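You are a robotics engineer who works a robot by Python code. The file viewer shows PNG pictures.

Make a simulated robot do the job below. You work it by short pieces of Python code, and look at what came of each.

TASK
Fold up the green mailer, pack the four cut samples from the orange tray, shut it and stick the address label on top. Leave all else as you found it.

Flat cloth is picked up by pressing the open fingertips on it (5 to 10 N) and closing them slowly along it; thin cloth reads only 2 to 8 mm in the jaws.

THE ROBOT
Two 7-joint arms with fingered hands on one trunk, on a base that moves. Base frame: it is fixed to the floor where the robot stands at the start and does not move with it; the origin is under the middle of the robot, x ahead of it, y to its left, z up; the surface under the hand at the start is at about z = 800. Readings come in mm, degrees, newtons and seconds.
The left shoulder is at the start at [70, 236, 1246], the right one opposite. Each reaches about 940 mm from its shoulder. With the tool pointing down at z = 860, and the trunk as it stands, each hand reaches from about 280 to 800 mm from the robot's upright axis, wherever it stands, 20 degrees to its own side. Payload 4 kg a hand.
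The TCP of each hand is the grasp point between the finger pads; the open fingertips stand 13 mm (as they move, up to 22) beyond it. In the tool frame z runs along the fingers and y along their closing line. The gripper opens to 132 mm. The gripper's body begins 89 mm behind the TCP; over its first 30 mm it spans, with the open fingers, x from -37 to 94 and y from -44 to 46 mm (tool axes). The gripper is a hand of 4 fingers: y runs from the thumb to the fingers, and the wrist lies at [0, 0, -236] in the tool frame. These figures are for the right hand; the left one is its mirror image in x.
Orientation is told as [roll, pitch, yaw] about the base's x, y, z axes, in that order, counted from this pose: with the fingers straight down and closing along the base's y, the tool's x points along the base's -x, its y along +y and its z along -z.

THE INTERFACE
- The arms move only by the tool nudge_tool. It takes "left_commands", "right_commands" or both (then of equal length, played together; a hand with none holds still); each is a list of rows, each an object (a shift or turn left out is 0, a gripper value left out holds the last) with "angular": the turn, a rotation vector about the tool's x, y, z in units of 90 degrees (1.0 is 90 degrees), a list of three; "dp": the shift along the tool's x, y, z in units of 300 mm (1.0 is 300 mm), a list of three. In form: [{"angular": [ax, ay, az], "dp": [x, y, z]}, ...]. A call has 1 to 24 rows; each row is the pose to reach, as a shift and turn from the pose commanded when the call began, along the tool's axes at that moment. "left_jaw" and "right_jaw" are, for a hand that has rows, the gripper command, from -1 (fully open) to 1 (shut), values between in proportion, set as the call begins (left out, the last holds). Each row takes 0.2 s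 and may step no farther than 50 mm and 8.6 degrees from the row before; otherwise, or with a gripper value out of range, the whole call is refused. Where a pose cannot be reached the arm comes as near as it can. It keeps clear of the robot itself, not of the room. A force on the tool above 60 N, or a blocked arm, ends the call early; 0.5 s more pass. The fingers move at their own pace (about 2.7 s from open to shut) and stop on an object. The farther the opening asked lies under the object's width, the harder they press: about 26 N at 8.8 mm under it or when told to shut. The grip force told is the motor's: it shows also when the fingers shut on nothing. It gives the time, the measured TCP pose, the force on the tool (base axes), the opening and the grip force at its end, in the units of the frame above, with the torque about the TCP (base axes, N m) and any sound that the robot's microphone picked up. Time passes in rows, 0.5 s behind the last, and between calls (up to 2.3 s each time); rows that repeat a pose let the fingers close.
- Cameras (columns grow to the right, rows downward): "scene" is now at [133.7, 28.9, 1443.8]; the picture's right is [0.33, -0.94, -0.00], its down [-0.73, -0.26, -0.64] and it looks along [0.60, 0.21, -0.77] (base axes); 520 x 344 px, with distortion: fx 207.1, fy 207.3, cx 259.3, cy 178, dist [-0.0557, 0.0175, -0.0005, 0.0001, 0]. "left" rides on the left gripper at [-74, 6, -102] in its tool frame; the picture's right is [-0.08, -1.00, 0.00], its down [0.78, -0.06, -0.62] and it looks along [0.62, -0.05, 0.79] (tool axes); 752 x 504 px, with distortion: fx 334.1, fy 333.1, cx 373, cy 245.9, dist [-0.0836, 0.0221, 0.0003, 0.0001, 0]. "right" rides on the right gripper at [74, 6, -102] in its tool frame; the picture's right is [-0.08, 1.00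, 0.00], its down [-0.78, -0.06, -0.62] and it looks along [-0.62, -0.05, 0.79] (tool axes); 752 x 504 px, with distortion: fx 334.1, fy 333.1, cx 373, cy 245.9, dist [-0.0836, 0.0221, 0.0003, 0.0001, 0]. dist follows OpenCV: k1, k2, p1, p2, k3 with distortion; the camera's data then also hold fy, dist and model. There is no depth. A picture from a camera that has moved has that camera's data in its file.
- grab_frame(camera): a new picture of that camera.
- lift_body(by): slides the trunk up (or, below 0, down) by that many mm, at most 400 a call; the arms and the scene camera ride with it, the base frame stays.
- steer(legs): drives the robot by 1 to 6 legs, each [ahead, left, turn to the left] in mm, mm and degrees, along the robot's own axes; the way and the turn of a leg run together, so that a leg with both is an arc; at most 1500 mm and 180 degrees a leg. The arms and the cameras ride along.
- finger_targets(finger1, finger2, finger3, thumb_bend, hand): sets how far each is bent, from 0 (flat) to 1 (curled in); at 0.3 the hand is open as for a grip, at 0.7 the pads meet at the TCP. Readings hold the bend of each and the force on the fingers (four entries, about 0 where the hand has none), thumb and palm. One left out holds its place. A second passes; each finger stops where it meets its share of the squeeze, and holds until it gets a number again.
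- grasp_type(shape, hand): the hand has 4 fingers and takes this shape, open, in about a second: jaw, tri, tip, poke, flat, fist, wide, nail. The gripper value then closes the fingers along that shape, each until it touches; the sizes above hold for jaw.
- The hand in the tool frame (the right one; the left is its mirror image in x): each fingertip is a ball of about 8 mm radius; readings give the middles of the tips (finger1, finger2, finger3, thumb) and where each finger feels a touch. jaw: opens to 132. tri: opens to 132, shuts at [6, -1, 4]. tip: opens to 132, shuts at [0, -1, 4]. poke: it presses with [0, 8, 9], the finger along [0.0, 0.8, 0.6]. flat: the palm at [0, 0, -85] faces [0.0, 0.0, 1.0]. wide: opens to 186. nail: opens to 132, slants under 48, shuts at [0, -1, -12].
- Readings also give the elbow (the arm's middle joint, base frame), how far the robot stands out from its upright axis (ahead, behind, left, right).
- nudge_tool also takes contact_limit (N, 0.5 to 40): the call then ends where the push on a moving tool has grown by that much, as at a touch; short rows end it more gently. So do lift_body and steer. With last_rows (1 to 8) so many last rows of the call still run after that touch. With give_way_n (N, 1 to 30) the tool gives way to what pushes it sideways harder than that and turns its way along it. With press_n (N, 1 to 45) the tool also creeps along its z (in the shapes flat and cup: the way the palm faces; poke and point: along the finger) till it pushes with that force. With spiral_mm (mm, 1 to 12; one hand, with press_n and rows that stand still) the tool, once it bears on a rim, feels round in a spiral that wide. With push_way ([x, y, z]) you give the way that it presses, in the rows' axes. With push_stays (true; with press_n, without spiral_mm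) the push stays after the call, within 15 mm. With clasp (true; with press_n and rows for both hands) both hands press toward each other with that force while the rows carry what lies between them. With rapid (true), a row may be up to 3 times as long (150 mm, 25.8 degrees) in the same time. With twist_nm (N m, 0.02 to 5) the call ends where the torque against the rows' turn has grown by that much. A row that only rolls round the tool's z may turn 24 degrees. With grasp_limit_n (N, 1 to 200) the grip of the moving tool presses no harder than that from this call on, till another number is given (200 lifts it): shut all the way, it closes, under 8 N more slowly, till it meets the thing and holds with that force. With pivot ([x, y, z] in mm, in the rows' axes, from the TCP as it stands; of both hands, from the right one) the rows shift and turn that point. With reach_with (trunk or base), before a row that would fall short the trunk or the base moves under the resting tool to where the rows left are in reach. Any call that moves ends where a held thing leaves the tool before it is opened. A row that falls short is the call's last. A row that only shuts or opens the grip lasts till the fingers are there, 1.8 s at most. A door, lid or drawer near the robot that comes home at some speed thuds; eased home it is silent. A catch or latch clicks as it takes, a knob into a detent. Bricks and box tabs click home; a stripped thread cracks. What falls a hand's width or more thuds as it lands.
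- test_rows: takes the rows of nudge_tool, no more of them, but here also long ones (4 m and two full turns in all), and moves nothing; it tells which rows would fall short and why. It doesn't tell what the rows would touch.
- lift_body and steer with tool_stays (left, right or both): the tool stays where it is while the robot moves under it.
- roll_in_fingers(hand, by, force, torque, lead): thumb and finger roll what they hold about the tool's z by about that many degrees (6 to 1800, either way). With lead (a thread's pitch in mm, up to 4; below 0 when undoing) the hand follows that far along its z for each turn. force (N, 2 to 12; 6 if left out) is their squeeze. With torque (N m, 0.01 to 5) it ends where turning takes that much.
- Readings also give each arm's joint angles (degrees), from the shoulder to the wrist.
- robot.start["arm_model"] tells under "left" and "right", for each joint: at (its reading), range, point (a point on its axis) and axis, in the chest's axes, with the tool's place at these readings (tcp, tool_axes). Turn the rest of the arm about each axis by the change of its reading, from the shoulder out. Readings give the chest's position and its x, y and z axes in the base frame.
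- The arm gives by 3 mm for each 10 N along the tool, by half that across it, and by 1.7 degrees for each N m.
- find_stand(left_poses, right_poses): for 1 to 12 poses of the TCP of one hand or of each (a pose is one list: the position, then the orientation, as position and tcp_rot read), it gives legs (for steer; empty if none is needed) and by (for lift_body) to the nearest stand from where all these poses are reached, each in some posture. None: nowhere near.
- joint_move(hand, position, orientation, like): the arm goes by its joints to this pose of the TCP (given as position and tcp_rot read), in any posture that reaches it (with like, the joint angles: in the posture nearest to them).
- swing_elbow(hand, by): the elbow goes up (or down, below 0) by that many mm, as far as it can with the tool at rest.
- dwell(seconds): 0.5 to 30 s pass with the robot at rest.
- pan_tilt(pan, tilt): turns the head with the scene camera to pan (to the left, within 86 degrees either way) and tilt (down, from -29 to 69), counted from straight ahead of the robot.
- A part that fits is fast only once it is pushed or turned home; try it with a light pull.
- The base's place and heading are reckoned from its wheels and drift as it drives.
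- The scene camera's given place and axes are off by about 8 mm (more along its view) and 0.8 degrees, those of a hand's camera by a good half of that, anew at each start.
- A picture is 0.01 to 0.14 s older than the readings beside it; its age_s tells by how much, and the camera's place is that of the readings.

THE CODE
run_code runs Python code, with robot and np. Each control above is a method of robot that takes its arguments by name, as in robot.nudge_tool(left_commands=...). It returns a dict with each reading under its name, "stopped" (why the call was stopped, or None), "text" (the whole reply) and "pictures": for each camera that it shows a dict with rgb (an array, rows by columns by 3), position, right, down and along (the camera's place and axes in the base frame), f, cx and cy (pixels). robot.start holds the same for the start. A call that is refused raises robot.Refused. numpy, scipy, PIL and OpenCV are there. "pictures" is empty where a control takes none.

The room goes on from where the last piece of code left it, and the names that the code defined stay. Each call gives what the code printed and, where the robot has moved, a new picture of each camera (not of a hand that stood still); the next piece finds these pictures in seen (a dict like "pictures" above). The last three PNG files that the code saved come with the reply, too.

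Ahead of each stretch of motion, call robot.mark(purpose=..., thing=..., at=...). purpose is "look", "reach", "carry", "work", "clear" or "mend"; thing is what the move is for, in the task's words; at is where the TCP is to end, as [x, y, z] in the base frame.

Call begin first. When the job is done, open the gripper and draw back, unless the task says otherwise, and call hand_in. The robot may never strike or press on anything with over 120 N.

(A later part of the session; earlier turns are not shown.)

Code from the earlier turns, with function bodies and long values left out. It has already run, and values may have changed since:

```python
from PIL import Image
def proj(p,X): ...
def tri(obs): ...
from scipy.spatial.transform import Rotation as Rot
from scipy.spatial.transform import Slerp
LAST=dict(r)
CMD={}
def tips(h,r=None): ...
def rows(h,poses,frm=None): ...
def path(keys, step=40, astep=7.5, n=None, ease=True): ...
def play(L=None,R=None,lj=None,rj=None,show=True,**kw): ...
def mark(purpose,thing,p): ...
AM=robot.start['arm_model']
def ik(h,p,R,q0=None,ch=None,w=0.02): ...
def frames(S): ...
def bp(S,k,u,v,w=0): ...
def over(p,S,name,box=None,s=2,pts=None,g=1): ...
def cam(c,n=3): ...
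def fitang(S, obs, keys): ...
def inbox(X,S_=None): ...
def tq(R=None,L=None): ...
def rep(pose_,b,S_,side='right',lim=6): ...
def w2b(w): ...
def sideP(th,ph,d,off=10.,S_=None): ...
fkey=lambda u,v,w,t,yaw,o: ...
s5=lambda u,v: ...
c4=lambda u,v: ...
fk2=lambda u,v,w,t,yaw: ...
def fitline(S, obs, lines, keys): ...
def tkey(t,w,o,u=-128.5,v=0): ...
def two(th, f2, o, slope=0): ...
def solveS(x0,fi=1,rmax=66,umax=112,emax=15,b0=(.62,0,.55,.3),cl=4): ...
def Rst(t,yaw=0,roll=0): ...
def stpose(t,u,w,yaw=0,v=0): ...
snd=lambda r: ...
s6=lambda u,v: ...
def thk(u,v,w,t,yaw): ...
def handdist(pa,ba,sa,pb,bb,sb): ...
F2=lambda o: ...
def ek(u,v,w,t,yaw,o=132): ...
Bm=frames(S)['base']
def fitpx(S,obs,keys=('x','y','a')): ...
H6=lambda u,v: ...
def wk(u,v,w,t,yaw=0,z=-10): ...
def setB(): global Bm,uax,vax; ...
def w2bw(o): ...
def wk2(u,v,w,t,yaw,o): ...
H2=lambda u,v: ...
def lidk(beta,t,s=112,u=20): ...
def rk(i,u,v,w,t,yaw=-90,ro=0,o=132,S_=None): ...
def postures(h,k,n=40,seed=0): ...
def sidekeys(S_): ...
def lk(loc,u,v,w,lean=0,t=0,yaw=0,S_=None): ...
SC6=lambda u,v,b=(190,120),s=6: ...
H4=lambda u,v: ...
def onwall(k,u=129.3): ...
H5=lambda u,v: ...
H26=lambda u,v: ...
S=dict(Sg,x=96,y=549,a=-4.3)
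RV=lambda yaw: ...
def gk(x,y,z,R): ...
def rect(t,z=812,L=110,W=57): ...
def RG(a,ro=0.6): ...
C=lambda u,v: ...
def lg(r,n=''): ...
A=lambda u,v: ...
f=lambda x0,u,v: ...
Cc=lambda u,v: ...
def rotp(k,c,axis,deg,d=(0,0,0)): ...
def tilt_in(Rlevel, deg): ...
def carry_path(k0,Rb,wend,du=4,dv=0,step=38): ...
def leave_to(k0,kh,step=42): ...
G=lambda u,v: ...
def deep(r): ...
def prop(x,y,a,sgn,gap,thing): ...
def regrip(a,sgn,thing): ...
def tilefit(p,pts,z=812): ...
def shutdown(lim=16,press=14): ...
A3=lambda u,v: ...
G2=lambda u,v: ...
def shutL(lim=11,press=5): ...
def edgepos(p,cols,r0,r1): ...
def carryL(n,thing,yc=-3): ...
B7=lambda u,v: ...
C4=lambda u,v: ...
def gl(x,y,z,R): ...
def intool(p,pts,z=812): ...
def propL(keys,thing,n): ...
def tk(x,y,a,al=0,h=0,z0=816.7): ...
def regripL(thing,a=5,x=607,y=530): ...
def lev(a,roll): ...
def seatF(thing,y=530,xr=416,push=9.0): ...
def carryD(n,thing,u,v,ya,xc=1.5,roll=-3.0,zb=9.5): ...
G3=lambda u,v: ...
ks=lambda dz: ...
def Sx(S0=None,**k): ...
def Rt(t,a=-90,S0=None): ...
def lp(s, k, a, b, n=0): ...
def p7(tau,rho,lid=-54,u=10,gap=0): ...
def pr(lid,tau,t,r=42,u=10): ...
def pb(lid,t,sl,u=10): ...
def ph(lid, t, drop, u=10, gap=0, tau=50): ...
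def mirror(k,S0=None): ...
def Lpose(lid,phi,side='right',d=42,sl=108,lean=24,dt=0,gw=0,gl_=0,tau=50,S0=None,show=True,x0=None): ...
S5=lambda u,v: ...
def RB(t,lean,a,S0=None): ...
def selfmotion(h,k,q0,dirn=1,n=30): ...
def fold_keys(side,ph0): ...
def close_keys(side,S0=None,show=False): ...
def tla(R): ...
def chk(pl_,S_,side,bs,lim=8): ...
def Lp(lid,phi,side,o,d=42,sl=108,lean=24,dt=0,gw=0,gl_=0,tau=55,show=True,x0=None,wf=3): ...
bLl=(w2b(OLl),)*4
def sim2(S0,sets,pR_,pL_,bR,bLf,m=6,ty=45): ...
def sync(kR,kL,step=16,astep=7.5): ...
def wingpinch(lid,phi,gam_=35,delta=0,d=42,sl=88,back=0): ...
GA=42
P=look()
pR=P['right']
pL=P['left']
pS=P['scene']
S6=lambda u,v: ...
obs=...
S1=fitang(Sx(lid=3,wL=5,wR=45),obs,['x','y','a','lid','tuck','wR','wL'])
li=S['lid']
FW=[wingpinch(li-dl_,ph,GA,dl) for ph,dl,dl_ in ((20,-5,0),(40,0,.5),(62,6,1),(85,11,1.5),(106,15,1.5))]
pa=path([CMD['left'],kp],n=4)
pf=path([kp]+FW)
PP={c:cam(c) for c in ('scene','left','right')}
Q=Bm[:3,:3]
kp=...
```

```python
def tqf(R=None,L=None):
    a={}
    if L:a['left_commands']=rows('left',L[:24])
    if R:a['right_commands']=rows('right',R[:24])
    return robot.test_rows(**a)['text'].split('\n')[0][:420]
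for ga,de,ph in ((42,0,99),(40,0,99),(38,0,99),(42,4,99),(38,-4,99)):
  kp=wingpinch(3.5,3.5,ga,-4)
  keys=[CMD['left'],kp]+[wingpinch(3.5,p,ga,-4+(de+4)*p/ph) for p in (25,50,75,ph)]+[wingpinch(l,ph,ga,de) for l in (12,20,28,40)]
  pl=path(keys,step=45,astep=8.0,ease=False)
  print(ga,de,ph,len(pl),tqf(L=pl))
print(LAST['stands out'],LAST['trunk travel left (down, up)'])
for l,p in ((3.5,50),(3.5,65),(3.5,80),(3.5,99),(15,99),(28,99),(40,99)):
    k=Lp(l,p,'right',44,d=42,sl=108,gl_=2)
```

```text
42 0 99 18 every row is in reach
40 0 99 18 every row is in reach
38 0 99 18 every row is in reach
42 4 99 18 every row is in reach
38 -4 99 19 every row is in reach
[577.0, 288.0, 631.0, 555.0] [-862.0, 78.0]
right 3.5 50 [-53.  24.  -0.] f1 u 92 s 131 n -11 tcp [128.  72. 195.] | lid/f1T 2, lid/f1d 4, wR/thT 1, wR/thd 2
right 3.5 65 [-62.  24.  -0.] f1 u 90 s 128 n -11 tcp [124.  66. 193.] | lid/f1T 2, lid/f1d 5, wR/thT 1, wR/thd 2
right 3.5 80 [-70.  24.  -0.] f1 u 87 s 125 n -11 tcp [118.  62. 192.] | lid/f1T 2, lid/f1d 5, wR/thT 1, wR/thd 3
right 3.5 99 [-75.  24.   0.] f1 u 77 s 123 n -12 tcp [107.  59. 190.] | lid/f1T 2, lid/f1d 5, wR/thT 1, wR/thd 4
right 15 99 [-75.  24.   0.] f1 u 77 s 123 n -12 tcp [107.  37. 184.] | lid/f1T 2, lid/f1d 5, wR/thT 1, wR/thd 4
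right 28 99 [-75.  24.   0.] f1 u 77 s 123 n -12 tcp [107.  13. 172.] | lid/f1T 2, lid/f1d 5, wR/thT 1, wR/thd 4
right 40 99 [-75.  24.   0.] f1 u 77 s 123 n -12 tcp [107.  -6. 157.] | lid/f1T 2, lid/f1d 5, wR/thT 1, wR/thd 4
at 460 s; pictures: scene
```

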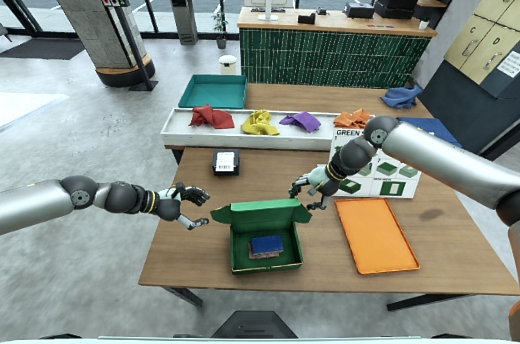

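```python
S.update(F=84.5);setB()
kp=wingpinch(3.5,3.5,42,-3)
pl=path([CMD['left'],kp],step=20)
print(len(pl),chk(pl,S,'left',[(w2b(54),)*4],lim=5))
mark('reach','left wing of the lid',kp[0])
play(L=pl,show=False)
r=play(L=[kp]*2,lj=1,grasp_limit_n=16)
print(r['left_fingertips'],r['left_bend'],r.get('left_touch'))
```

```text
3 []
t 463.7 stopped: None
   left_mean force [0.02, -0.21, -0.18]
   left_touch [[-23.6, 1.9, 4.9], [0.0, 0.9, 4.9], [23.1, -0.2, 5.5], [0.0, -1.2, 4.4]]
   right_mean force [-0.04, -0.16, 0.01]
   left joints allow a turn about the tool's z of [320.0, -40.0]
  left [-80.2 558.7 969.3] z [ 72.  21. -66.] y [-20.  97.  10.] F [0.4 0.2 0.1] M [ 5.  1. -2.] w 0.0 g 16.1 ff [3.9, 5.8, 5.1, 0.0, 14.3, 0.1] q [ 59.  66. -91. 114. -27.   5. 136.]
  right [ 204.2  598.9 1001.7] z [-39.   2. -92.] y [-69.  66.  30.] F [-0.  -0.2  0.3] M [ 1. -1. -1.] w 44.8 g 0.1 ff [0.0, 0.0, 0.0, 0.0, 0.0, 0.0] q [ 68.  49. -75. 103. -72.  -1.  91.]
[[-23.2, 8.3, 5.2], [-0.5, 5.8, 5.7], [23.1, 5.0, 4.8], [0.4, -8.7, 2.8]] [0.7, 0.71, 0.71, 0.7] [[-23.6, 1.9, 4.9], [0.0, 0.9, 4.9], [23.1, -0.2, 5.5], [0.0, -1.2, 4.4]]
at 464 s; pictures: scene, left
```

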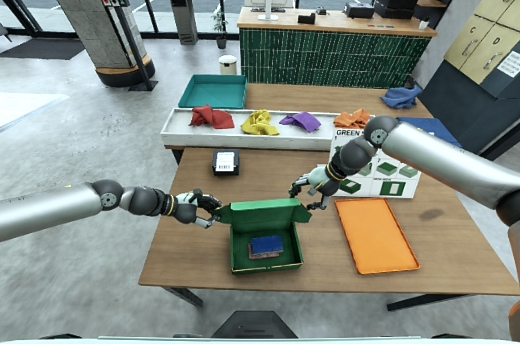

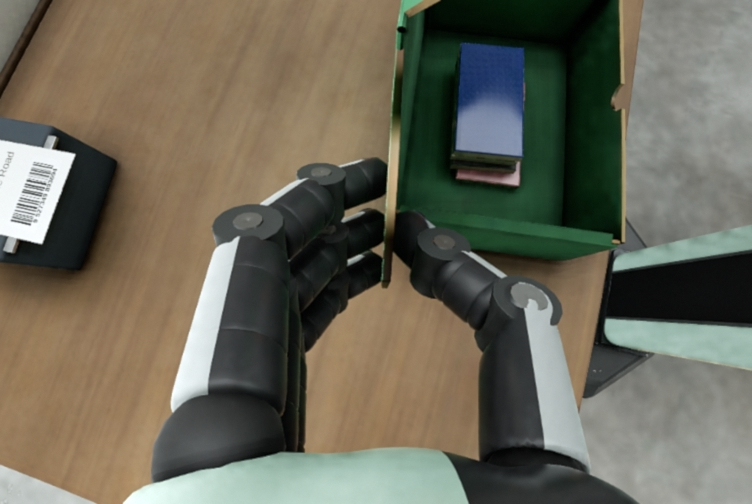

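```python
PP={c:cam(c) for c in ('left','right')}
a=over(PP['left'],S,None,box=(300,0,660,330),s=3)
b=over(PP['right'],S,None,box=(120,0,480,330),s=3)
Image.fromarray(np.hstack([a,b])).save('l.png')
SR=Sx(x=S['x']+1.5,y=S['y']+1)
def withS(S1,f,*a,**k):
    global S
    S0=S;S=S1
    try: return f(*a,**k)
    finally: S=S0
PH=99
kL=[CMD['left']]+[wingpinch(3.5,p,42,-3+3*p/PH) for p in (20,40,52,65,82,PH)]
k50=withS(SR,Lp,3.5,49,'right',44,gl_=2,gw=2)
mid=lambda a,b,t:(a[0]+(b[0]-a[0])*t,Slerp([0,1],Rot.from_matrix([a[1],b[1]]))(t).as_matrix())
kR=[CMD['right'],mid(CMD['right'],k50,.4),k50]+[withS(SR,Lp,3.5,p,'right',44,gl_=2) for p in (55,67,83,PH+1)]
plR,plL=sync(kR,kL,step=16,astep=7)
print(len(plR),tqf(plR,plL))
print(handdist(plR[-1],(w2b(44),)*4,'right',plL[-1],(.7,)*4,'left'))
```

```text
right 3.5 49 [-51.  24.  -0.] f1 u 93 s 131 n -11 tcp [129.  73. 196.] | lid/f1T 2, lid/f1d 4, wR/thT 3, wR/thd 4
right 3.5 55 [-56.  24.  -0.] f1 u 92 s 130 n -11 tcp [127.  70. 195.] | lid/f1T 2, lid/f1d 4, wR/thT 1, wR/thd 2
right 3.5 67 [-63.  24.  -0.] f1 u 90 s 128 n -11 tcp [123.  66. 193.] | lid/f1T 2, lid/f1d 5, wR/thT 1, wR/thd 2
right 3.5 83 [-71.  24.  -0.] f1 u 85 s 125 n -11 tcp [117.  61. 191.] | lid/f1T 2, lid/f1d 5, wR/thT 1, wR/thd 3
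right 3.5 100 [-75.  24.   0.] f1 u 77 s 123 n -12 tcp [106.  59. 190.] | lid/f1T 2, lid/f1d 5, wR/thT 1, wR/thd 4
14 every row is in reach
(137, np.str_('f1T'), np.str_('thm'))
at 464 s; pictures: scene
```

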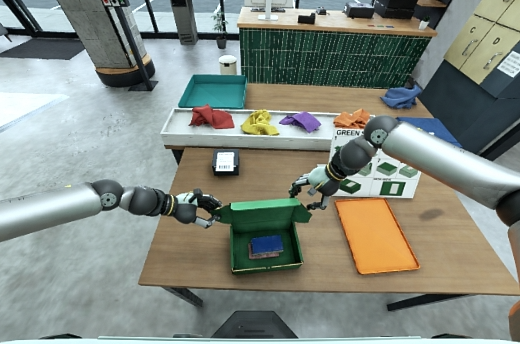

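View /tmp/l.png

```text
The path /tmp/l.png does not exist. Please provide a valid path.
```

```python
import os;print(os.getcwd())
Image.fromarray(np.hstack([a,b])).save('l2.png')
```

```text
/workdir/runs/start0
at 464 s; pictures: none, as the robot has not moved
```

```python
print(a.shape,b.shape)
Image.fromarray(a).save('l.png');Image.fromarray(b).save('r.png')
```

```text
(990, 1080, 3) (990, 1080, 3)
at 464 s; pictures: l.png, r.png
```

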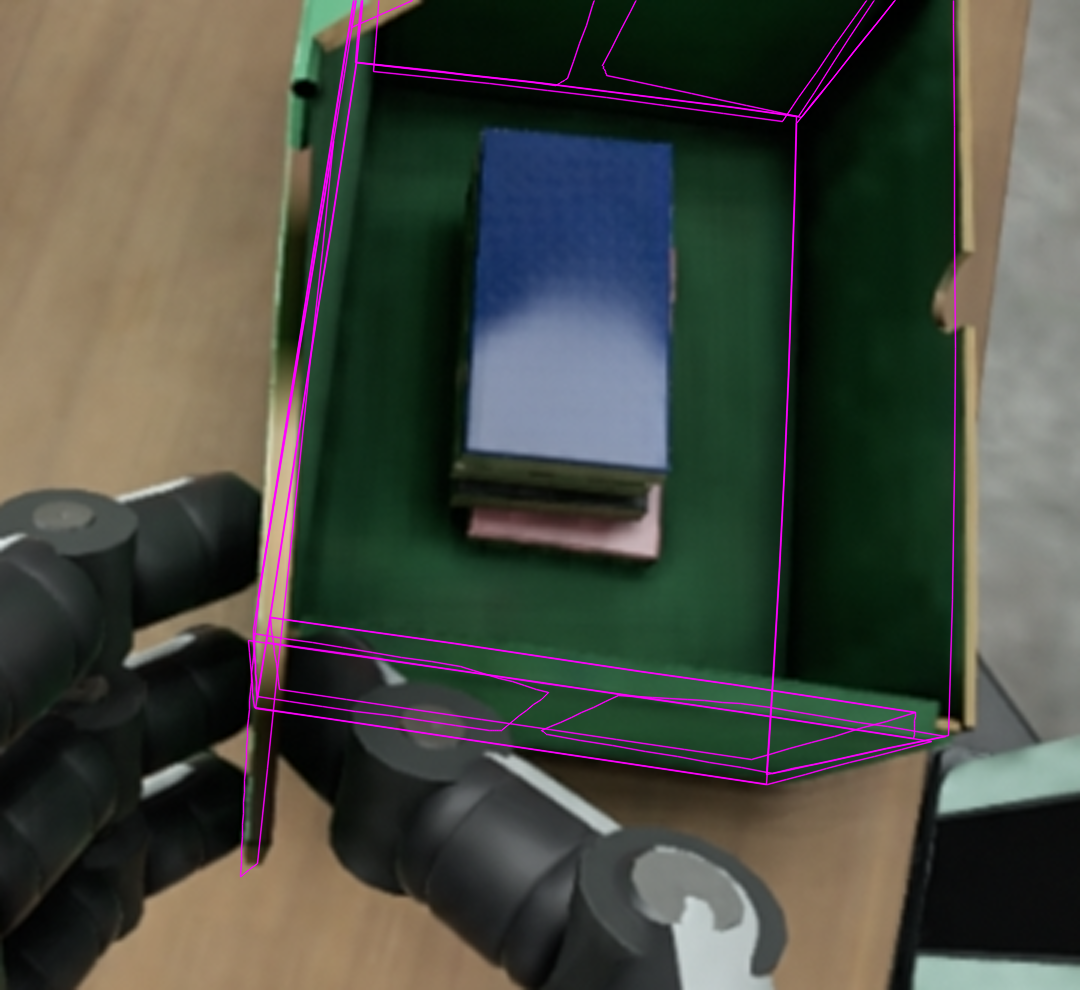

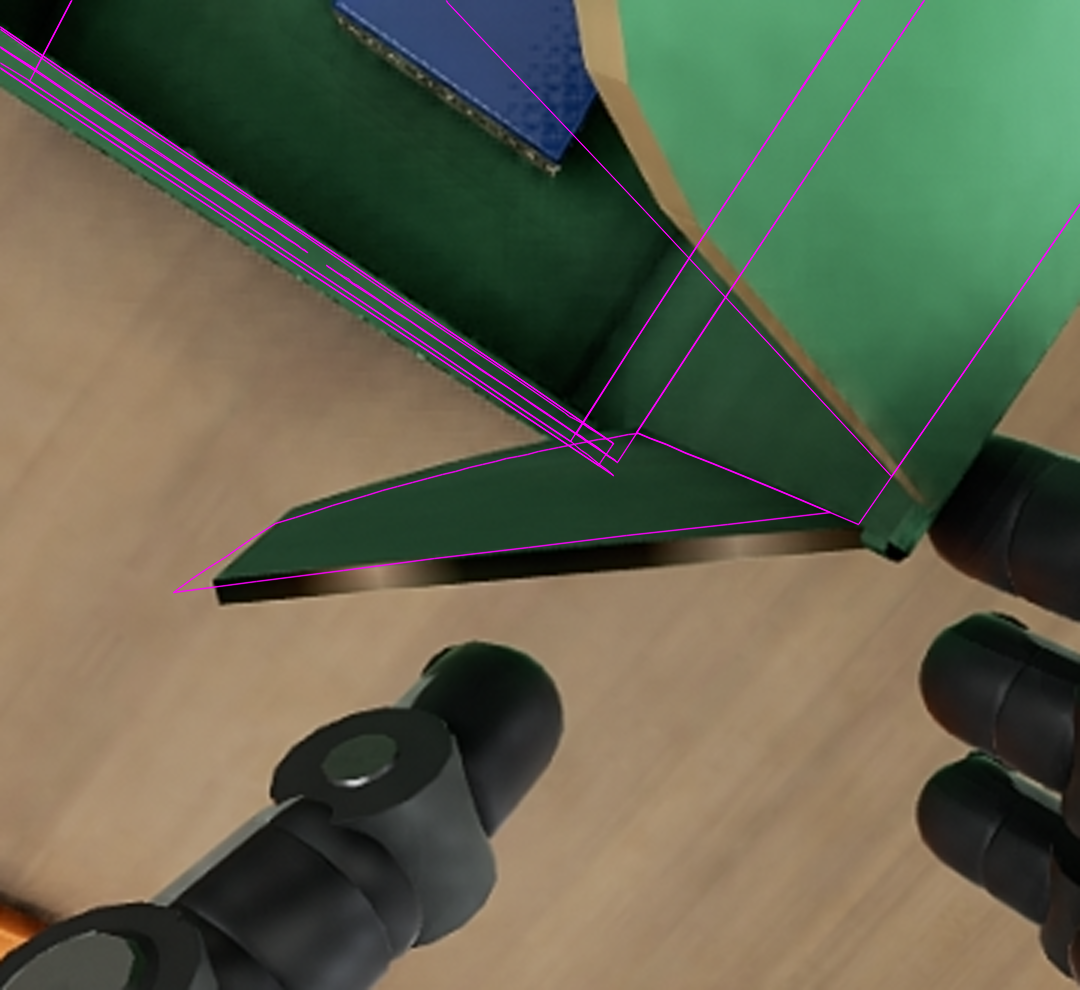

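```python
cl=lambda x,y:np.array([300+(x-1)/3,(y-1)/3]);cr=lambda x,y:np.array([120+(x-1)/3,(y-1)/3])
obs=[(PP['left'],'wL',(-174.5,219,-1),cl(258,866)),(PP['left'],'F',(-116,-151,-1),cl(968,726)),(PP['left'],'lid',(-108,304,-1),cl(303,87)),(PP['left'],'wL',(-108,296,-1),cl(297,148)),
(PP['left'],'base',(113,-77.5,0),cl(795,120)),(PP['left'],'base',(113,77.5,0),cl(372,75)),
(PP['right'],'lid',(108,304,-1),cr(897,550)),(PP['right'],'wR',(174.5,273,-1),cr(217,592)),(PP['right'],'wR',(108,296,-1),cr(865,540)),(PP['right'],'wR',(174.5,219,0),cr(292,512))]
for p,k,m,uv in obs: print(k,m,(proj(p,[bp(S,k,*m)])[0]-uv).round(1), np.linalg.norm(bp(S,k,*m)-p['position']).round())
np.set_printoptions(precision=1,suppress=True)
s1=fitang(S,obs,['x','y','a','lid','wL','wR','F'])
s2=fitang(S,obs,['x','y','a','lid','wL','wR','F','z'])
print(tri([(PP['left'],cl(303,87)),(cam('scene'),np.array([692,611])/3)]), bp(S,'lid',-108,304,-1))
```

```text
wL (-174.5, 219, -1) [-8.2  3.2] 158.0
F (-116, -151, -1) [-5.3  3.3] 278.0
lid (-108, 304, -1) [ 9.8 -5.2] 102.0
wL (-108, 296, -1) [ 8.4 -2.8] 107.0
base (113, -77.5, 0) [0.2 3.4] 441.0
base (113, 77.5, 0) [-6.   0.3] 418.0
lid (108, 304, -1) [-10.1  -6.7] 91.0
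wR (174.5, 273, -1) [-13.8   2.9] 123.0
wR (108, 296, -1) [-11.2  -5.8] 98.0
wR (174.5, 219, 0) [-5.8  3.5] 174.0
{'x': 79.4, 'y': 502.9, 'a': 6.2, 'lid': 2.2, 'wL': 6.5, 'wR': 49.4, 'F': 82.7} [-0.2  5.6 -0.6  3.   0.7 -4.   0.7 -1.5 -0.7  2.7 -7.   0.8  3.6 -0.1 -4.5  1.1  1.1 -0.1 -1.7  0.7]
{'x': 80.5, 'y': 501.7, 'a': 6.4, 'lid': 1.5, 'wL': 5.5, 'wR': 50.0, 'F': 82.9, 'z': 801.6} [-0.3  4.5 -0.4  2.1  0.2 -0.3  0.6  1.5 -0.8  3.3 -6.3  1.9  1.8  2.1 -3.4  1.2 -0.6  1.9 -2.4  0.3]
(array([ -30.1,  564.9, 1022.5]), [0.0, 0.0]) [ -34.7  561.4 1029.8]
at 464 s; pictures: none, as the robot has not moved
```

```python
S.update(x=79.8,y=502.5,a=6.3,lid=2.0,wL=6,wR=49.5,F=82.8,z=802.5);setB();Q=Bm[:3,:3]
F0=frames(S)['wL'];GL=(F0[:3,:3].T@(CMD['left'][0]-F0[:3,3]),F0[:3,:3].T@CMD['left'][1])
def Lw(lid,phi):
    F=frames(Sx(lid=lid,wL=phi))['wL'];return (F[:3,3]+F[:3,:3]@GL[0],F[:3,:3]@GL[1])
PH=99
kL=[CMD['left']]+[Lw(2,p) for p in (22,40,52,66,82,PH)]
k50=Lp(2,50,'right',44,gl_=2,gw=2)
kR=[CMD['right'],mid(CMD['right'],k50,.4),k50]+[Lp(2,p,'right',44,gl_=2) for p in (56,68,83,PH+1)]
plR,plL=sync(kR,kL,step=16,astep=7)
t=tqf(plR,plL);print(len(plR),t)
if 'every' in t:
    mark('work','lid wings',kL[-1][0])
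    r=play(L=plL,R=plR)
    PP={c:cam(c) for c in ('scene','left','right')}
    S.update(wL=PH,wR=PH+1)
    over(PP['scene'],S,'s.png',box=(170,140,370,300),s=5);over(PP['left'],S,'l.png',s=1.6);over(PP['right'],S,'r.png',s=1.6)
```

```text
right 2 50 [-52.  24.  -0.] f1 u 93 s 131 n -11 tcp [129.  76. 196.] | lid/f1T 2, lid/f1d 4, wR/thT 3, wR/thd 4
right 2 56 [-57.  24.  -0.] f1 u 91 s 130 n -11 tcp [126.  73. 195.] | lid/f1T 2, lid/f1d 4, wR/thT 1, wR/thd 2
right 2 68 [-64.  24.  -0.] f1 u 90 s 127 n -11 tcp [123.  68. 193.] | lid/f1T 2, lid/f1d 5, wR/thT 1, wR/thd 2
right 2 83 [-71.  24.  -0.] f1 u 85 s 125 n -11 tcp [117.  64. 192.] | lid/f1T 2, lid/f1d 5, wR/thT 1, wR/thd 3
right 2 100 [-75.  24.   0.] f1 u 77 s 123 n -12 tcp [106.  62. 191.] | lid/f1T 2, lid/f1d 5, wR/thT 1, wR/thd 4
14 every row is in reach
t 467.2 stopped: None
   left_touch [[-23.1, -0.7, 3.5], [-0.4, -0.3, 2.7], [22.7, 0.4, 4.5], [0.0, -3.0, 4.6]]
   right_touch [None, None, None, [7.1, -29.4, 8.1]]
   left joints allow a turn about the tool's z of [220.0, 0.0]
   right joints allow a turn about the tool's z of [50.0, -300.0]
  left [-26.7 518.6 968.8] z [-22.  74. -64.] y [-97. -23.   6.] F [ 1.2 -1.9  2. ] M [ -1.   8. -12.] w 0.0 g 15.8 ff [2.1, 6.3, 7.5, 0.1, 16.2, 0.0] q [-15.  -6. -52. 120.  83. -31.  50.]
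  right [183.2 574.9 993.3] z [-41.  -1. -91.] y [-34.  93.  15.] F [2.3 1.5 0.4] M [-2. -8.  7.] w 43.6 g 0.0 ff [0.2, 0.0, 0.1, 0.0, 2.0, 0.1] q [ 67.  48. -76. 106. -70.  -1. 121.]
at 467 s; pictures: scene, right, left, s.png, l.png, r.png
```

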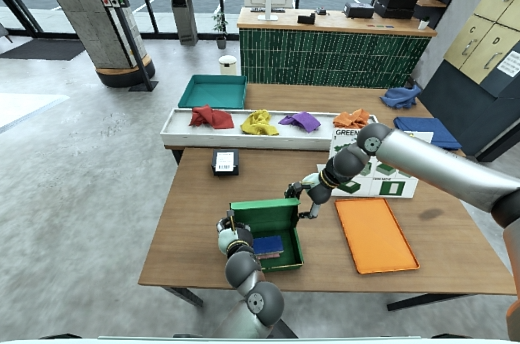

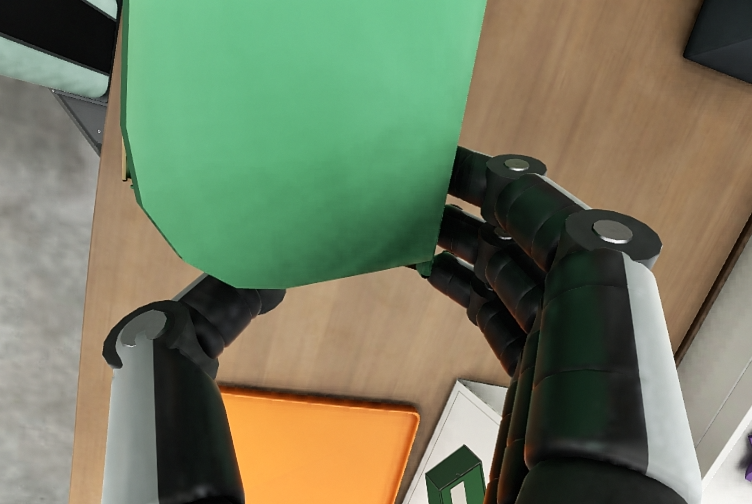

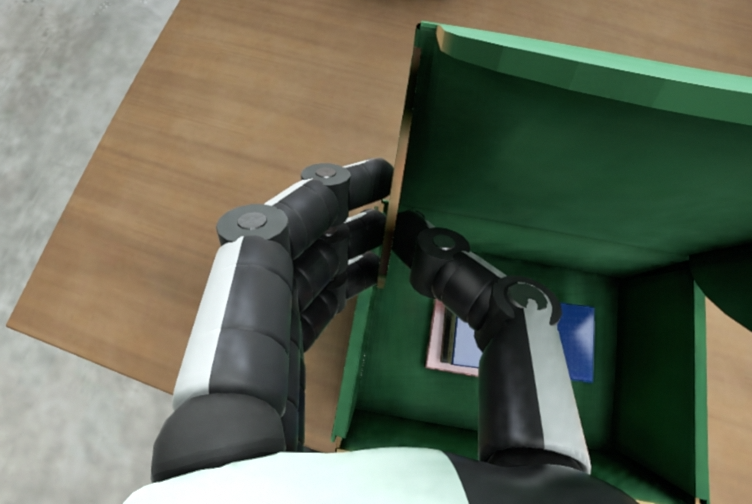

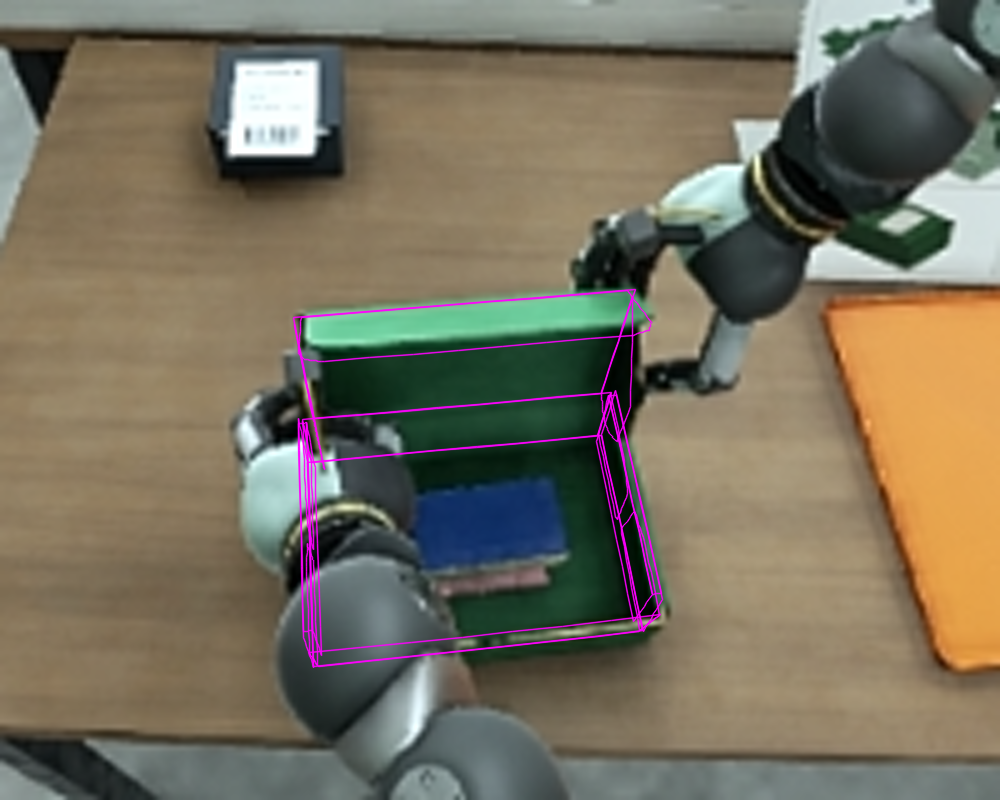

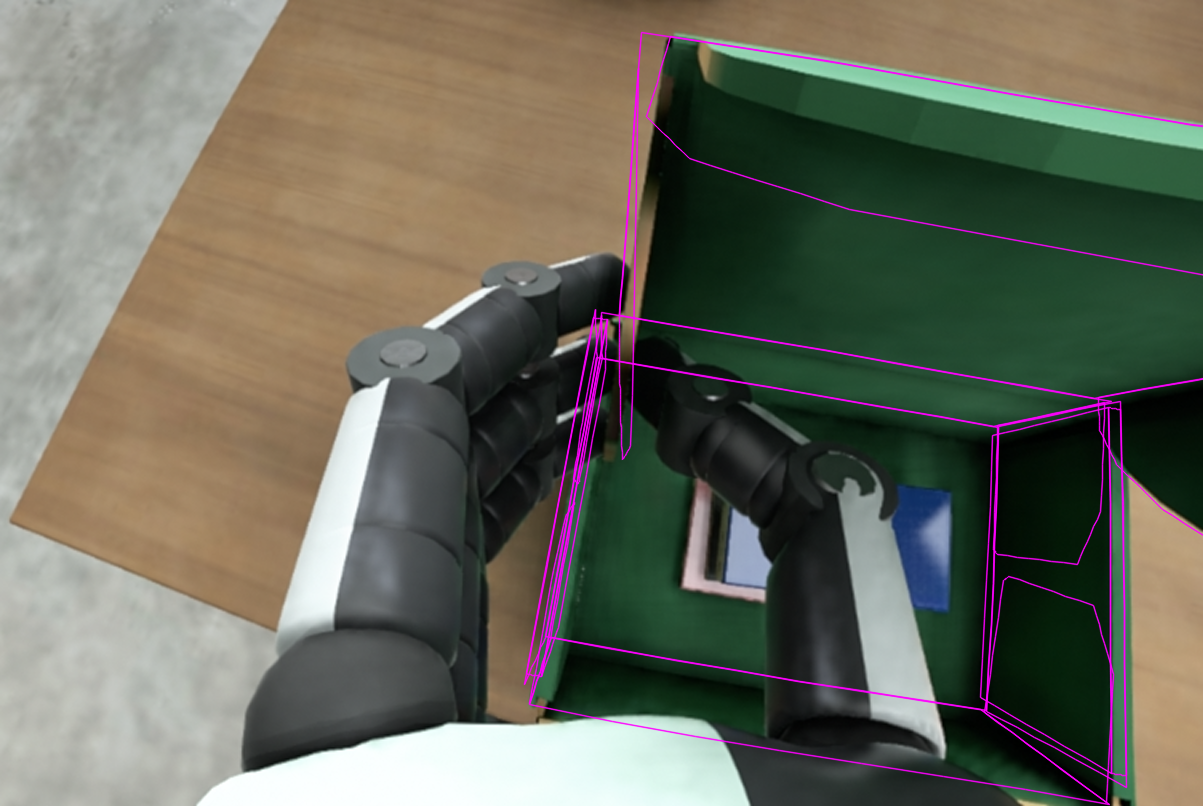

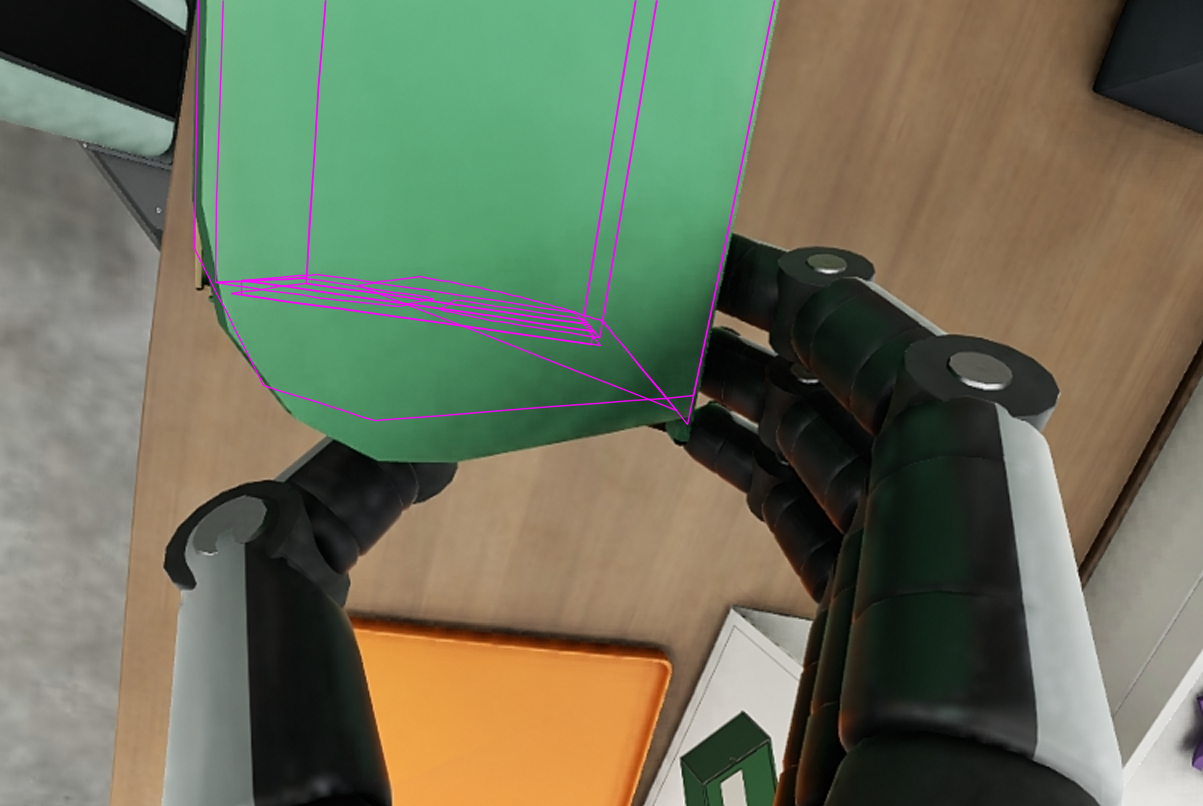

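```python
c16=lambda x,y:np.array([(x+.5)/1.6-.5,(y+.5)/1.6-.5])
obs=[(PP['left'],'wL',(-174.5,219,-1),c16(610,458)),(PP['left'],'F',(-116,-151,-1),c16(540,720)),(PP['left'],'lid',(-108,304,-1),c16(669,38)),
(PP['left'],'base',(-112,-77.5,0),c16(572,642)),(PP['left'],'base',(112,-77.5,0),c16(990,713)),
(PP['right'],'lid',(108,304,-1),c16(681,436)),(PP['right'],'F',(116,-151,-1),c16(200,288)),(PP['right'],'tuck',(103,357,-2),c16(380,461)),(PP['left'],'tuck',(-103,357,0),c16(708,82))]
s1=fitang(S,obs[:7],['x','y','a','lid','wL'])
s2=fitang(s1,obs[7:8],['tuck'])
for h in('left','right'):
    tt=tips(h);print(h,[inbox(x,s1).round(1) for x in tt])
Fl=frames(s1)['lid'];print('right tips in lid frame',((tips('right')-Fl[:3,3])@Fl[:3,:3]).round(1));print('left tips in lid frame',((tips('left')-Fl[:3,3])@Fl[:3,:3]).round(1))
over(PP['left'],s2,'l.png',box=(300,0,752,504),s=2.2,g=.6)
```

```text
{'x': 84.2, 'y': 500.4, 'a': 6.3, 'lid': 1.5, 'wL': 93.3} [-0.7  5.2 -1.6 -2.7 -2.6 -1.  -4.4  1.6 -6.1  0.6  0.2  6.4  4.   1.9]
{'tuck': 51.0} [-4.8  5.7]
left [array([-115.3,   47.8,  181. ]), array([-114.9,   32.7,  164.2]), array([-114.8,   18.1,  145.8]), array([-100. ,   33.2,  163.6])]
right [array([ 76. ,  86. , 198.4]), array([ 97.5,  92.8, 190.2]), array([117.8,  98.1, 181.3]), array([112. ,  31.9, 182.3])]
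right tips in lid frame [[ 76.  275.7 -11.7]
 [ 97.5 267.2 -18.3]
 [117.8 258.3 -23.4]
 [112.  260.9  42.8]]
left tips in lid frame [[-115.3  259.2   27. ]
 [-114.9  242.8   42.5]
 [-114.8  224.9   57.5]
 [-100.   242.3   42. ]]
at 467 s; pictures: l.png
```

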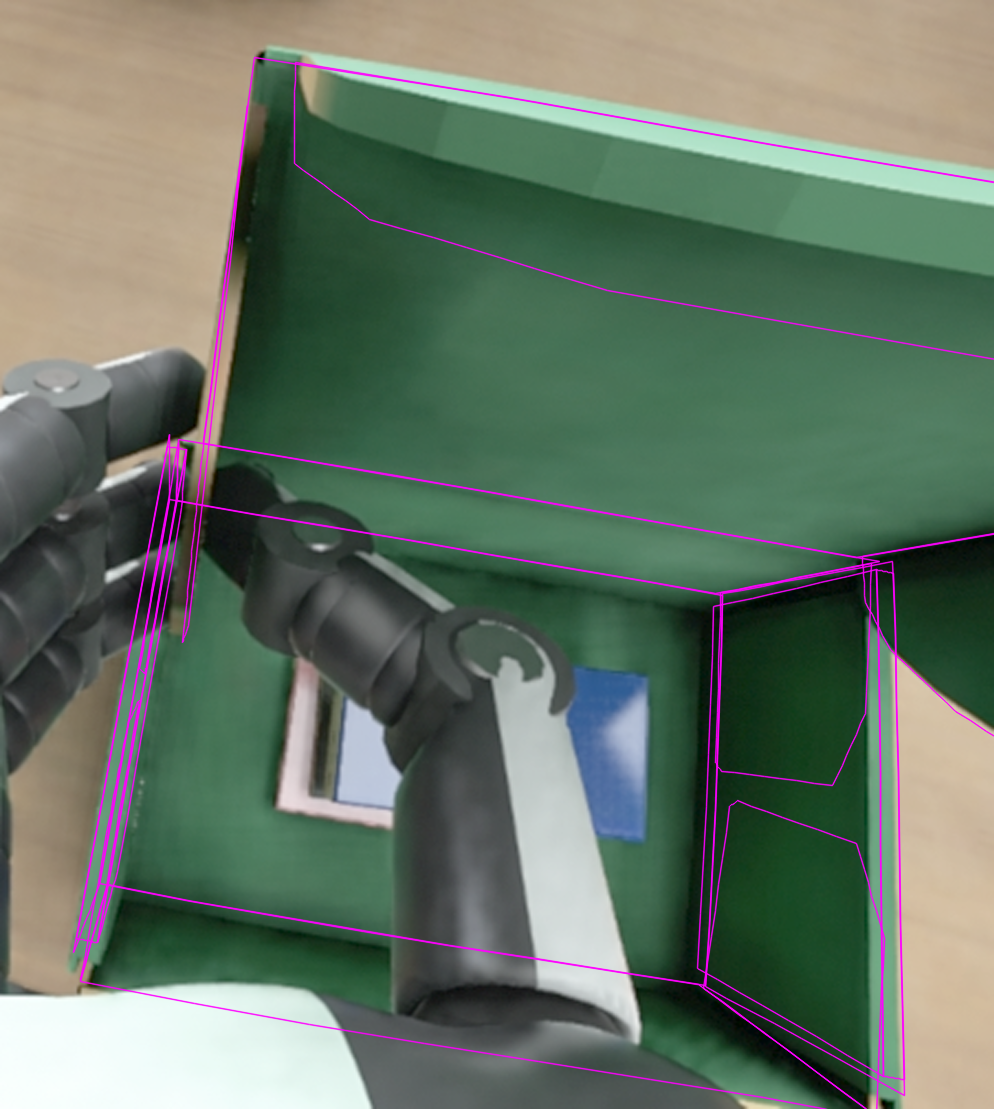

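```python
S.update(x=83.5,y=499.8,a=6.3,lid=1.5,wL=93,wR=97,tuck=48);setB();Q=Bm[:3,:3]
def carry(k,s0,s1,pan='lid'):
    A=frames(s0)[pan];B=frames(s1)[pan];T=B@np.linalg.inv(A);return (T[:3,:3]@k[0]+T[:3,3],T[:3,:3]@k[1])
L0,R0=CMD['left'],CMD['right']
for l in (20,30,34,38,42):
    s=Sx(lid=l,wL=93+2*min(1,l/20));kl=carry(L0,S,s,'wL');kr=carry(R0,S,s)
    print(l,'L:',rep(kl,(.7,)*4,s,'left',lim=14),'| R:',rep(kr,(w2b(44),)*4,s,'right',lim=10))
ls=(8,16,26,36)
kL=[L0]+[carry(L0,S,Sx(lid=l,wL=93+2*min(1,l/20)),'wL') for l in ls];kR=[R0]+[carry(R0,S,Sx(lid=l)) for l in ls]
plR,plL=sync(kR,kL,step=9,astep=4.5);print(len(plR),tqf(plR,plL))
```

```text
20 L: tuck/cam 10, wL/f1T 1, wL/f1d 6, wL/f2T 0, wL/f2d 6, wL/f3T -0, wL/f3d 5, wL/thT -1, wL/thd 5 | R: lid/f1T 4, lid/f1d 7, lid/f2T 10, wR/thT -5, wR/thd -2
30 L: tuck/cam 10, wL/f1T 1, wL/f1d 6, wL/f2T 0, wL/f2d 6, wL/f3T -0, wL/f3d 5, wL/thT -1, wL/thd 5 | R: lid/f1T 4, lid/f1d 7, lid/f2T 10, wR/thT -5, wR/thd -2
34 L: tuck/cam 10, wL/f1T 1, wL/f1d 6, wL/f2T 0, wL/f2d 6, wL/f3T -0, wL/f3d 5, wL/thT -1, wL/thd 5 | R: lid/f1T 4, lid/f1d 7, lid/f2T 10, wR/thT -5, wR/thd -2
38 L: tuck/cam 10, wL/f1T 1, wL/f1d 6, wL/f2T 0, wL/f2d 6, wL/f3T -0, wL/f3d 5, wL/thT -1, wL/thd 5, L/f3T 12, L/f3d 10, L/f3m 13, L/f3p 13, Ls/f3T 10, Ls/f3d 9, Ls/f3m 12, Ls/f3p 12, Li/f3T 11, Li/f3d 11 | R: lid/f1T 4, lid/f1d 7, lid/f2T 10, wR/thT -5, wR/thd -2
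42 L: F/f3p 7, tuck/cam 10, eFL/f3d 11, eFL/f3m 10, eFL/f3p 8, wL/f1T 1, wL/f1d 6, wL/f2T 0, wL/f2d 6, wL/f3T -0, wL/f3d 5, wL/thT -1, wL/thd 5, L/f3T 6, L/f3d 4, L/f3m 6, L/f3p 3, Ls/f3T 4, Ls/f3d 3, Ls/f3m 6, Ls/f3p 4, Li/f3T 5, Li/f3d 5, Li/f3m 12, Li/f3p 9 | R: lid/f1T 4, lid/f1d 7, lid/f2T 10, wR/thT -5, wR/thd -2
8 every row is in reach
at 467 s; pictures: scene
```

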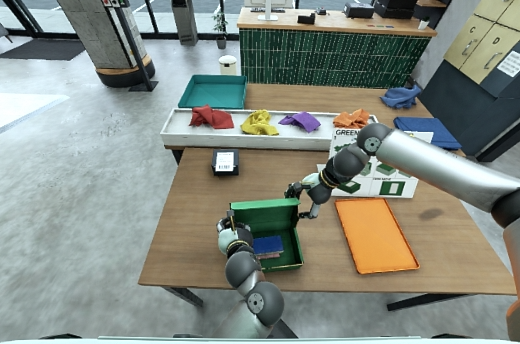

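```python
mark('work','lid',kR[-1][0])
r=play(L=plL,R=plR,contact_limit=8)
S.update(lid=36,wL=95)
PP={c:cam(c) for c in ('scene','left','right')}
over(PP['scene'],S,'s.png',box=(170,140,370,300),s=5,g=.8);over(PP['left'],S,'l.png',s=1.6,g=.6);over(PP['right'],S,'r.png',s=1.6,g=.8)
```

```text
t 471.4 stopped: None
   left_touch [[-23.0, -0.2, 3.8], [-0.9, -0.4, 4.8], [23.4, 0.2, 5.6], [-0.2, -3.3, 4.0]]
   right_touch [[24.8, 21.9, 5.3], None, None, [7.7, -31.6, 6.5]]
   left joints allow a turn about the tool's z of [270.0, -50.0]
   right joints allow a turn about the tool's z of [90.0, -250.0]
  left [-21.9 474.7 927.7] z [-27.  96. -10.] y [-96. -27.  -4.] F [ 0.5 -0.7  1.6] M [-4. 13. -5.] w 0.0 g 16.2 ff [1.8, 6.7, 7.9, 0.0, 16.9, 0.1] q [-27.  -0. -50.  96.  65.  18.  94.]
  right [186.8 512.2 965.9] z [-46.  50. -73.] y [-30.  69.  66.] F [ 1.7 -0.8  0.1] M [-1. -3.  3.] w 45.0 g 0.0 ff [0.4, 0.0, 0.0, 0.0, 1.7, 0.0] q [ 40.  69. -81. 133. -17. -35.  84.]
at 471 s; pictures: scene, right, left, s.png, l.png, r.png
```

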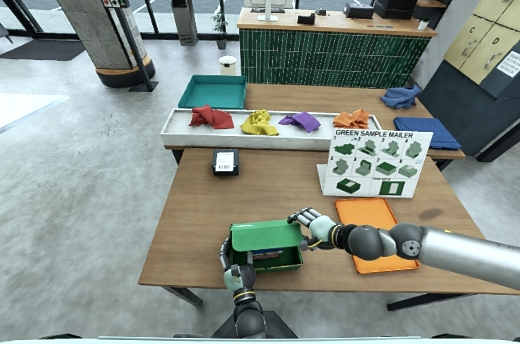

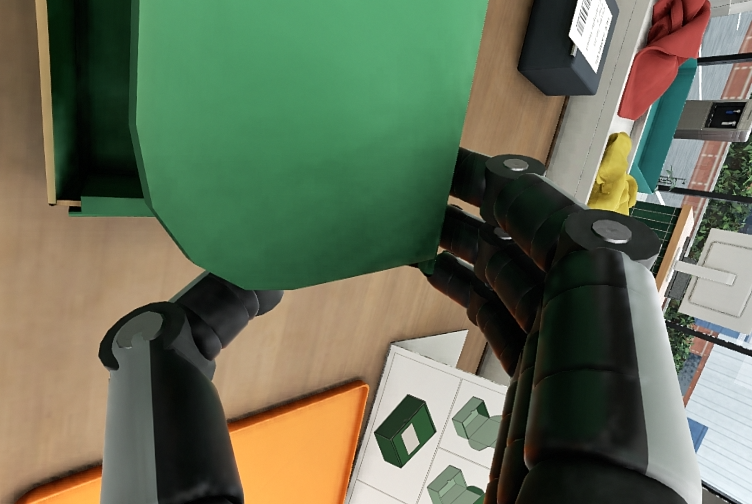

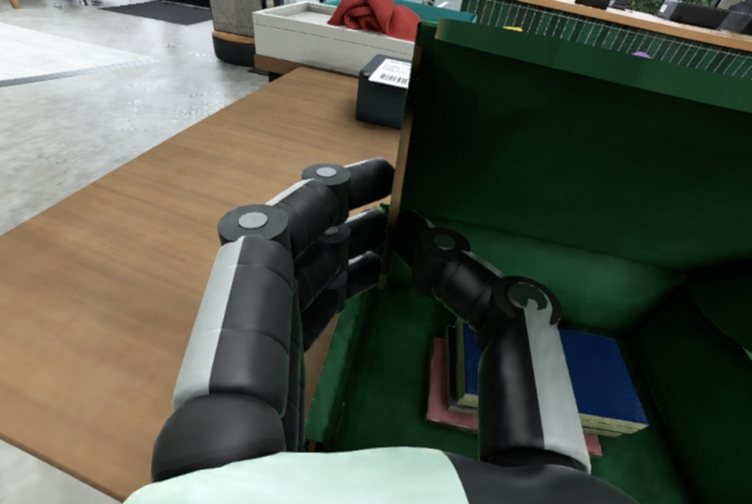

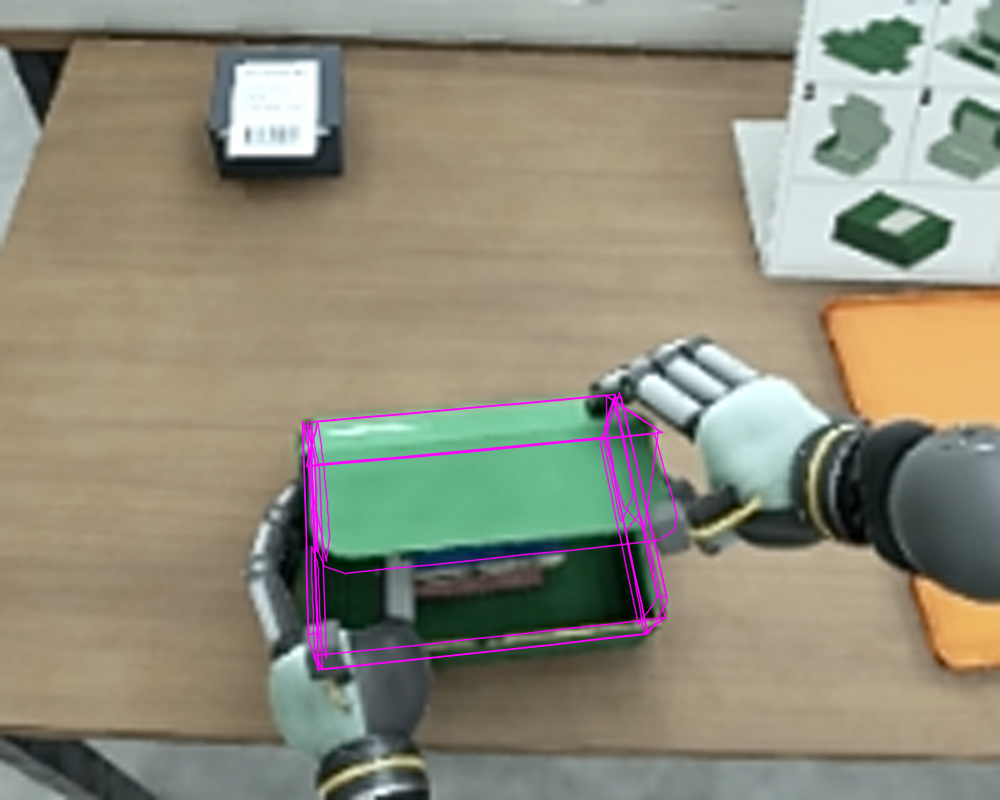

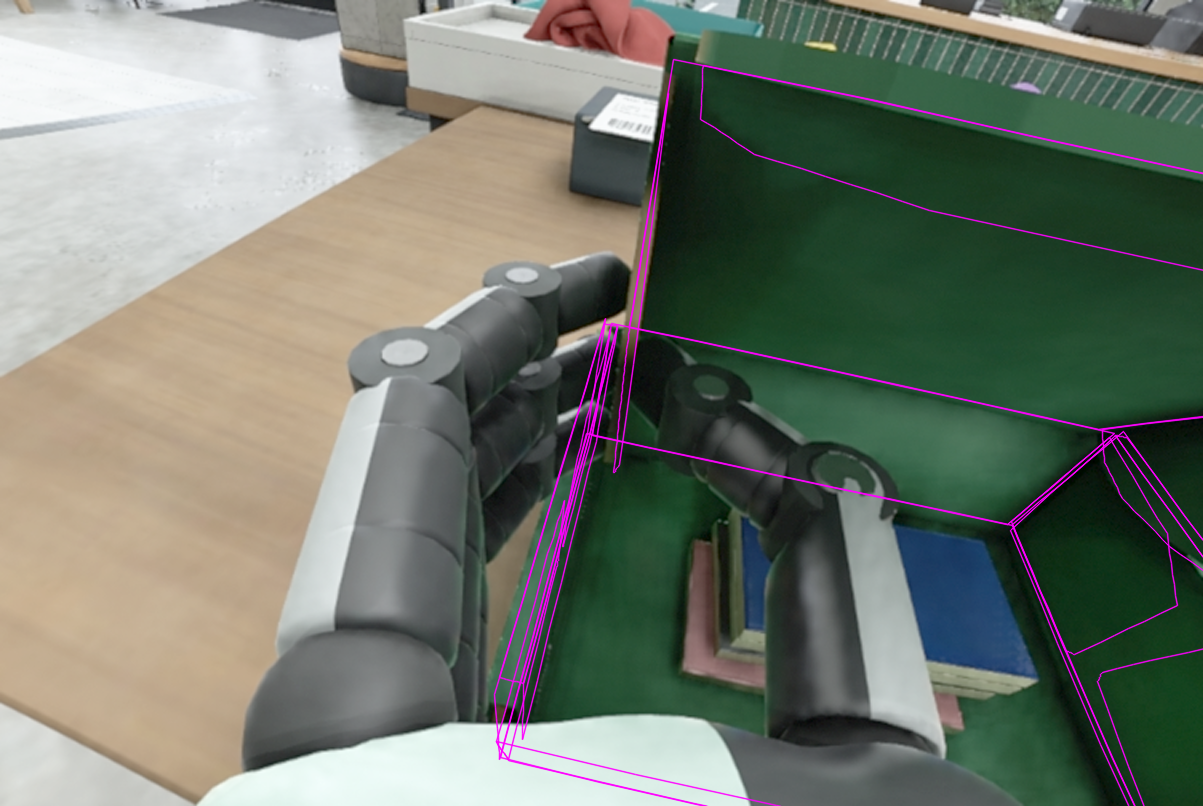

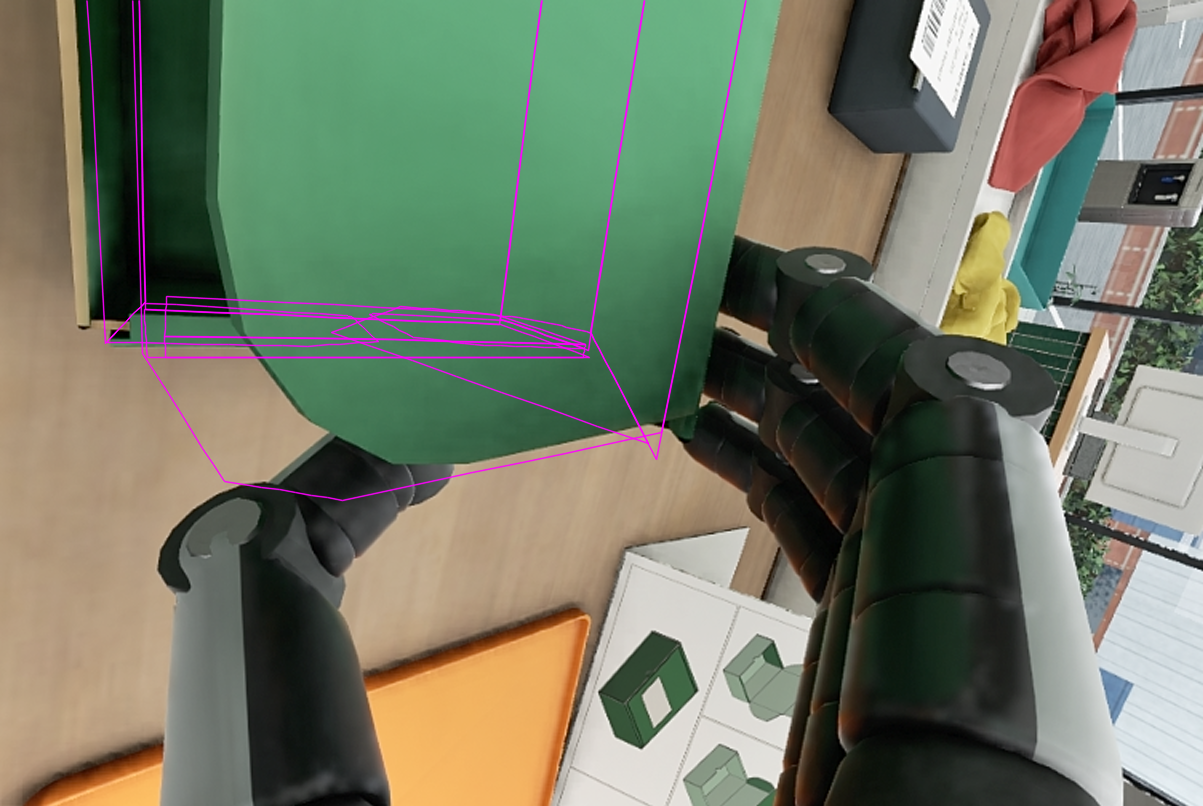

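```python
PL=cam('left',6);PR=cam('right',4)
over(PL,None,'l.png',box=(560,200,752,480),s=4,g=.4)
obs=[(PL,'wL',(-174.5,219,-1),c16(610,459)),(PL,'F',(-116,-151,-1),c16(500,715)),(PL,'lid',(-108,304,-1),c16(670,40)),
(PL,'B',(112,153,0),c16(1102,432)),(PL,'base',(112,77.5,0),c16(1015,528)),
(PR,'lid',(108,304,-1),c16(686,438)),(PR,'F',(116,-151,-1),c16(84,326)),(PR,'tuck',(103,357,-2),c16(395,463)),(PR,'tuck',(99,367,-2),c16(303,413))]
s1=fitang(S,obs,['x','y','a','lid','wL','F','tuck'])
over(PR,s1,'r.png',s=1.6,g=.8)
over(PL,s1,'l2.png',box=(300,0,752,504),s=2.2,g=.5)
```

```text
{'x': 81.0, 'y': 507.3, 'a': 4.5, 'lid': 35.4, 'wL': 95.7, 'F': 78.2, 'tuck': 52.4} [  1.7 -11.  -10.3   1.1   0.2  -3.4   0.7  -4.5 -10.1  -7.4   1.5   6.    4.   -1.4   1.3  -4.5  -5.6   7.5]
at 471 s; pictures: l.png, r.png, l2.png
```

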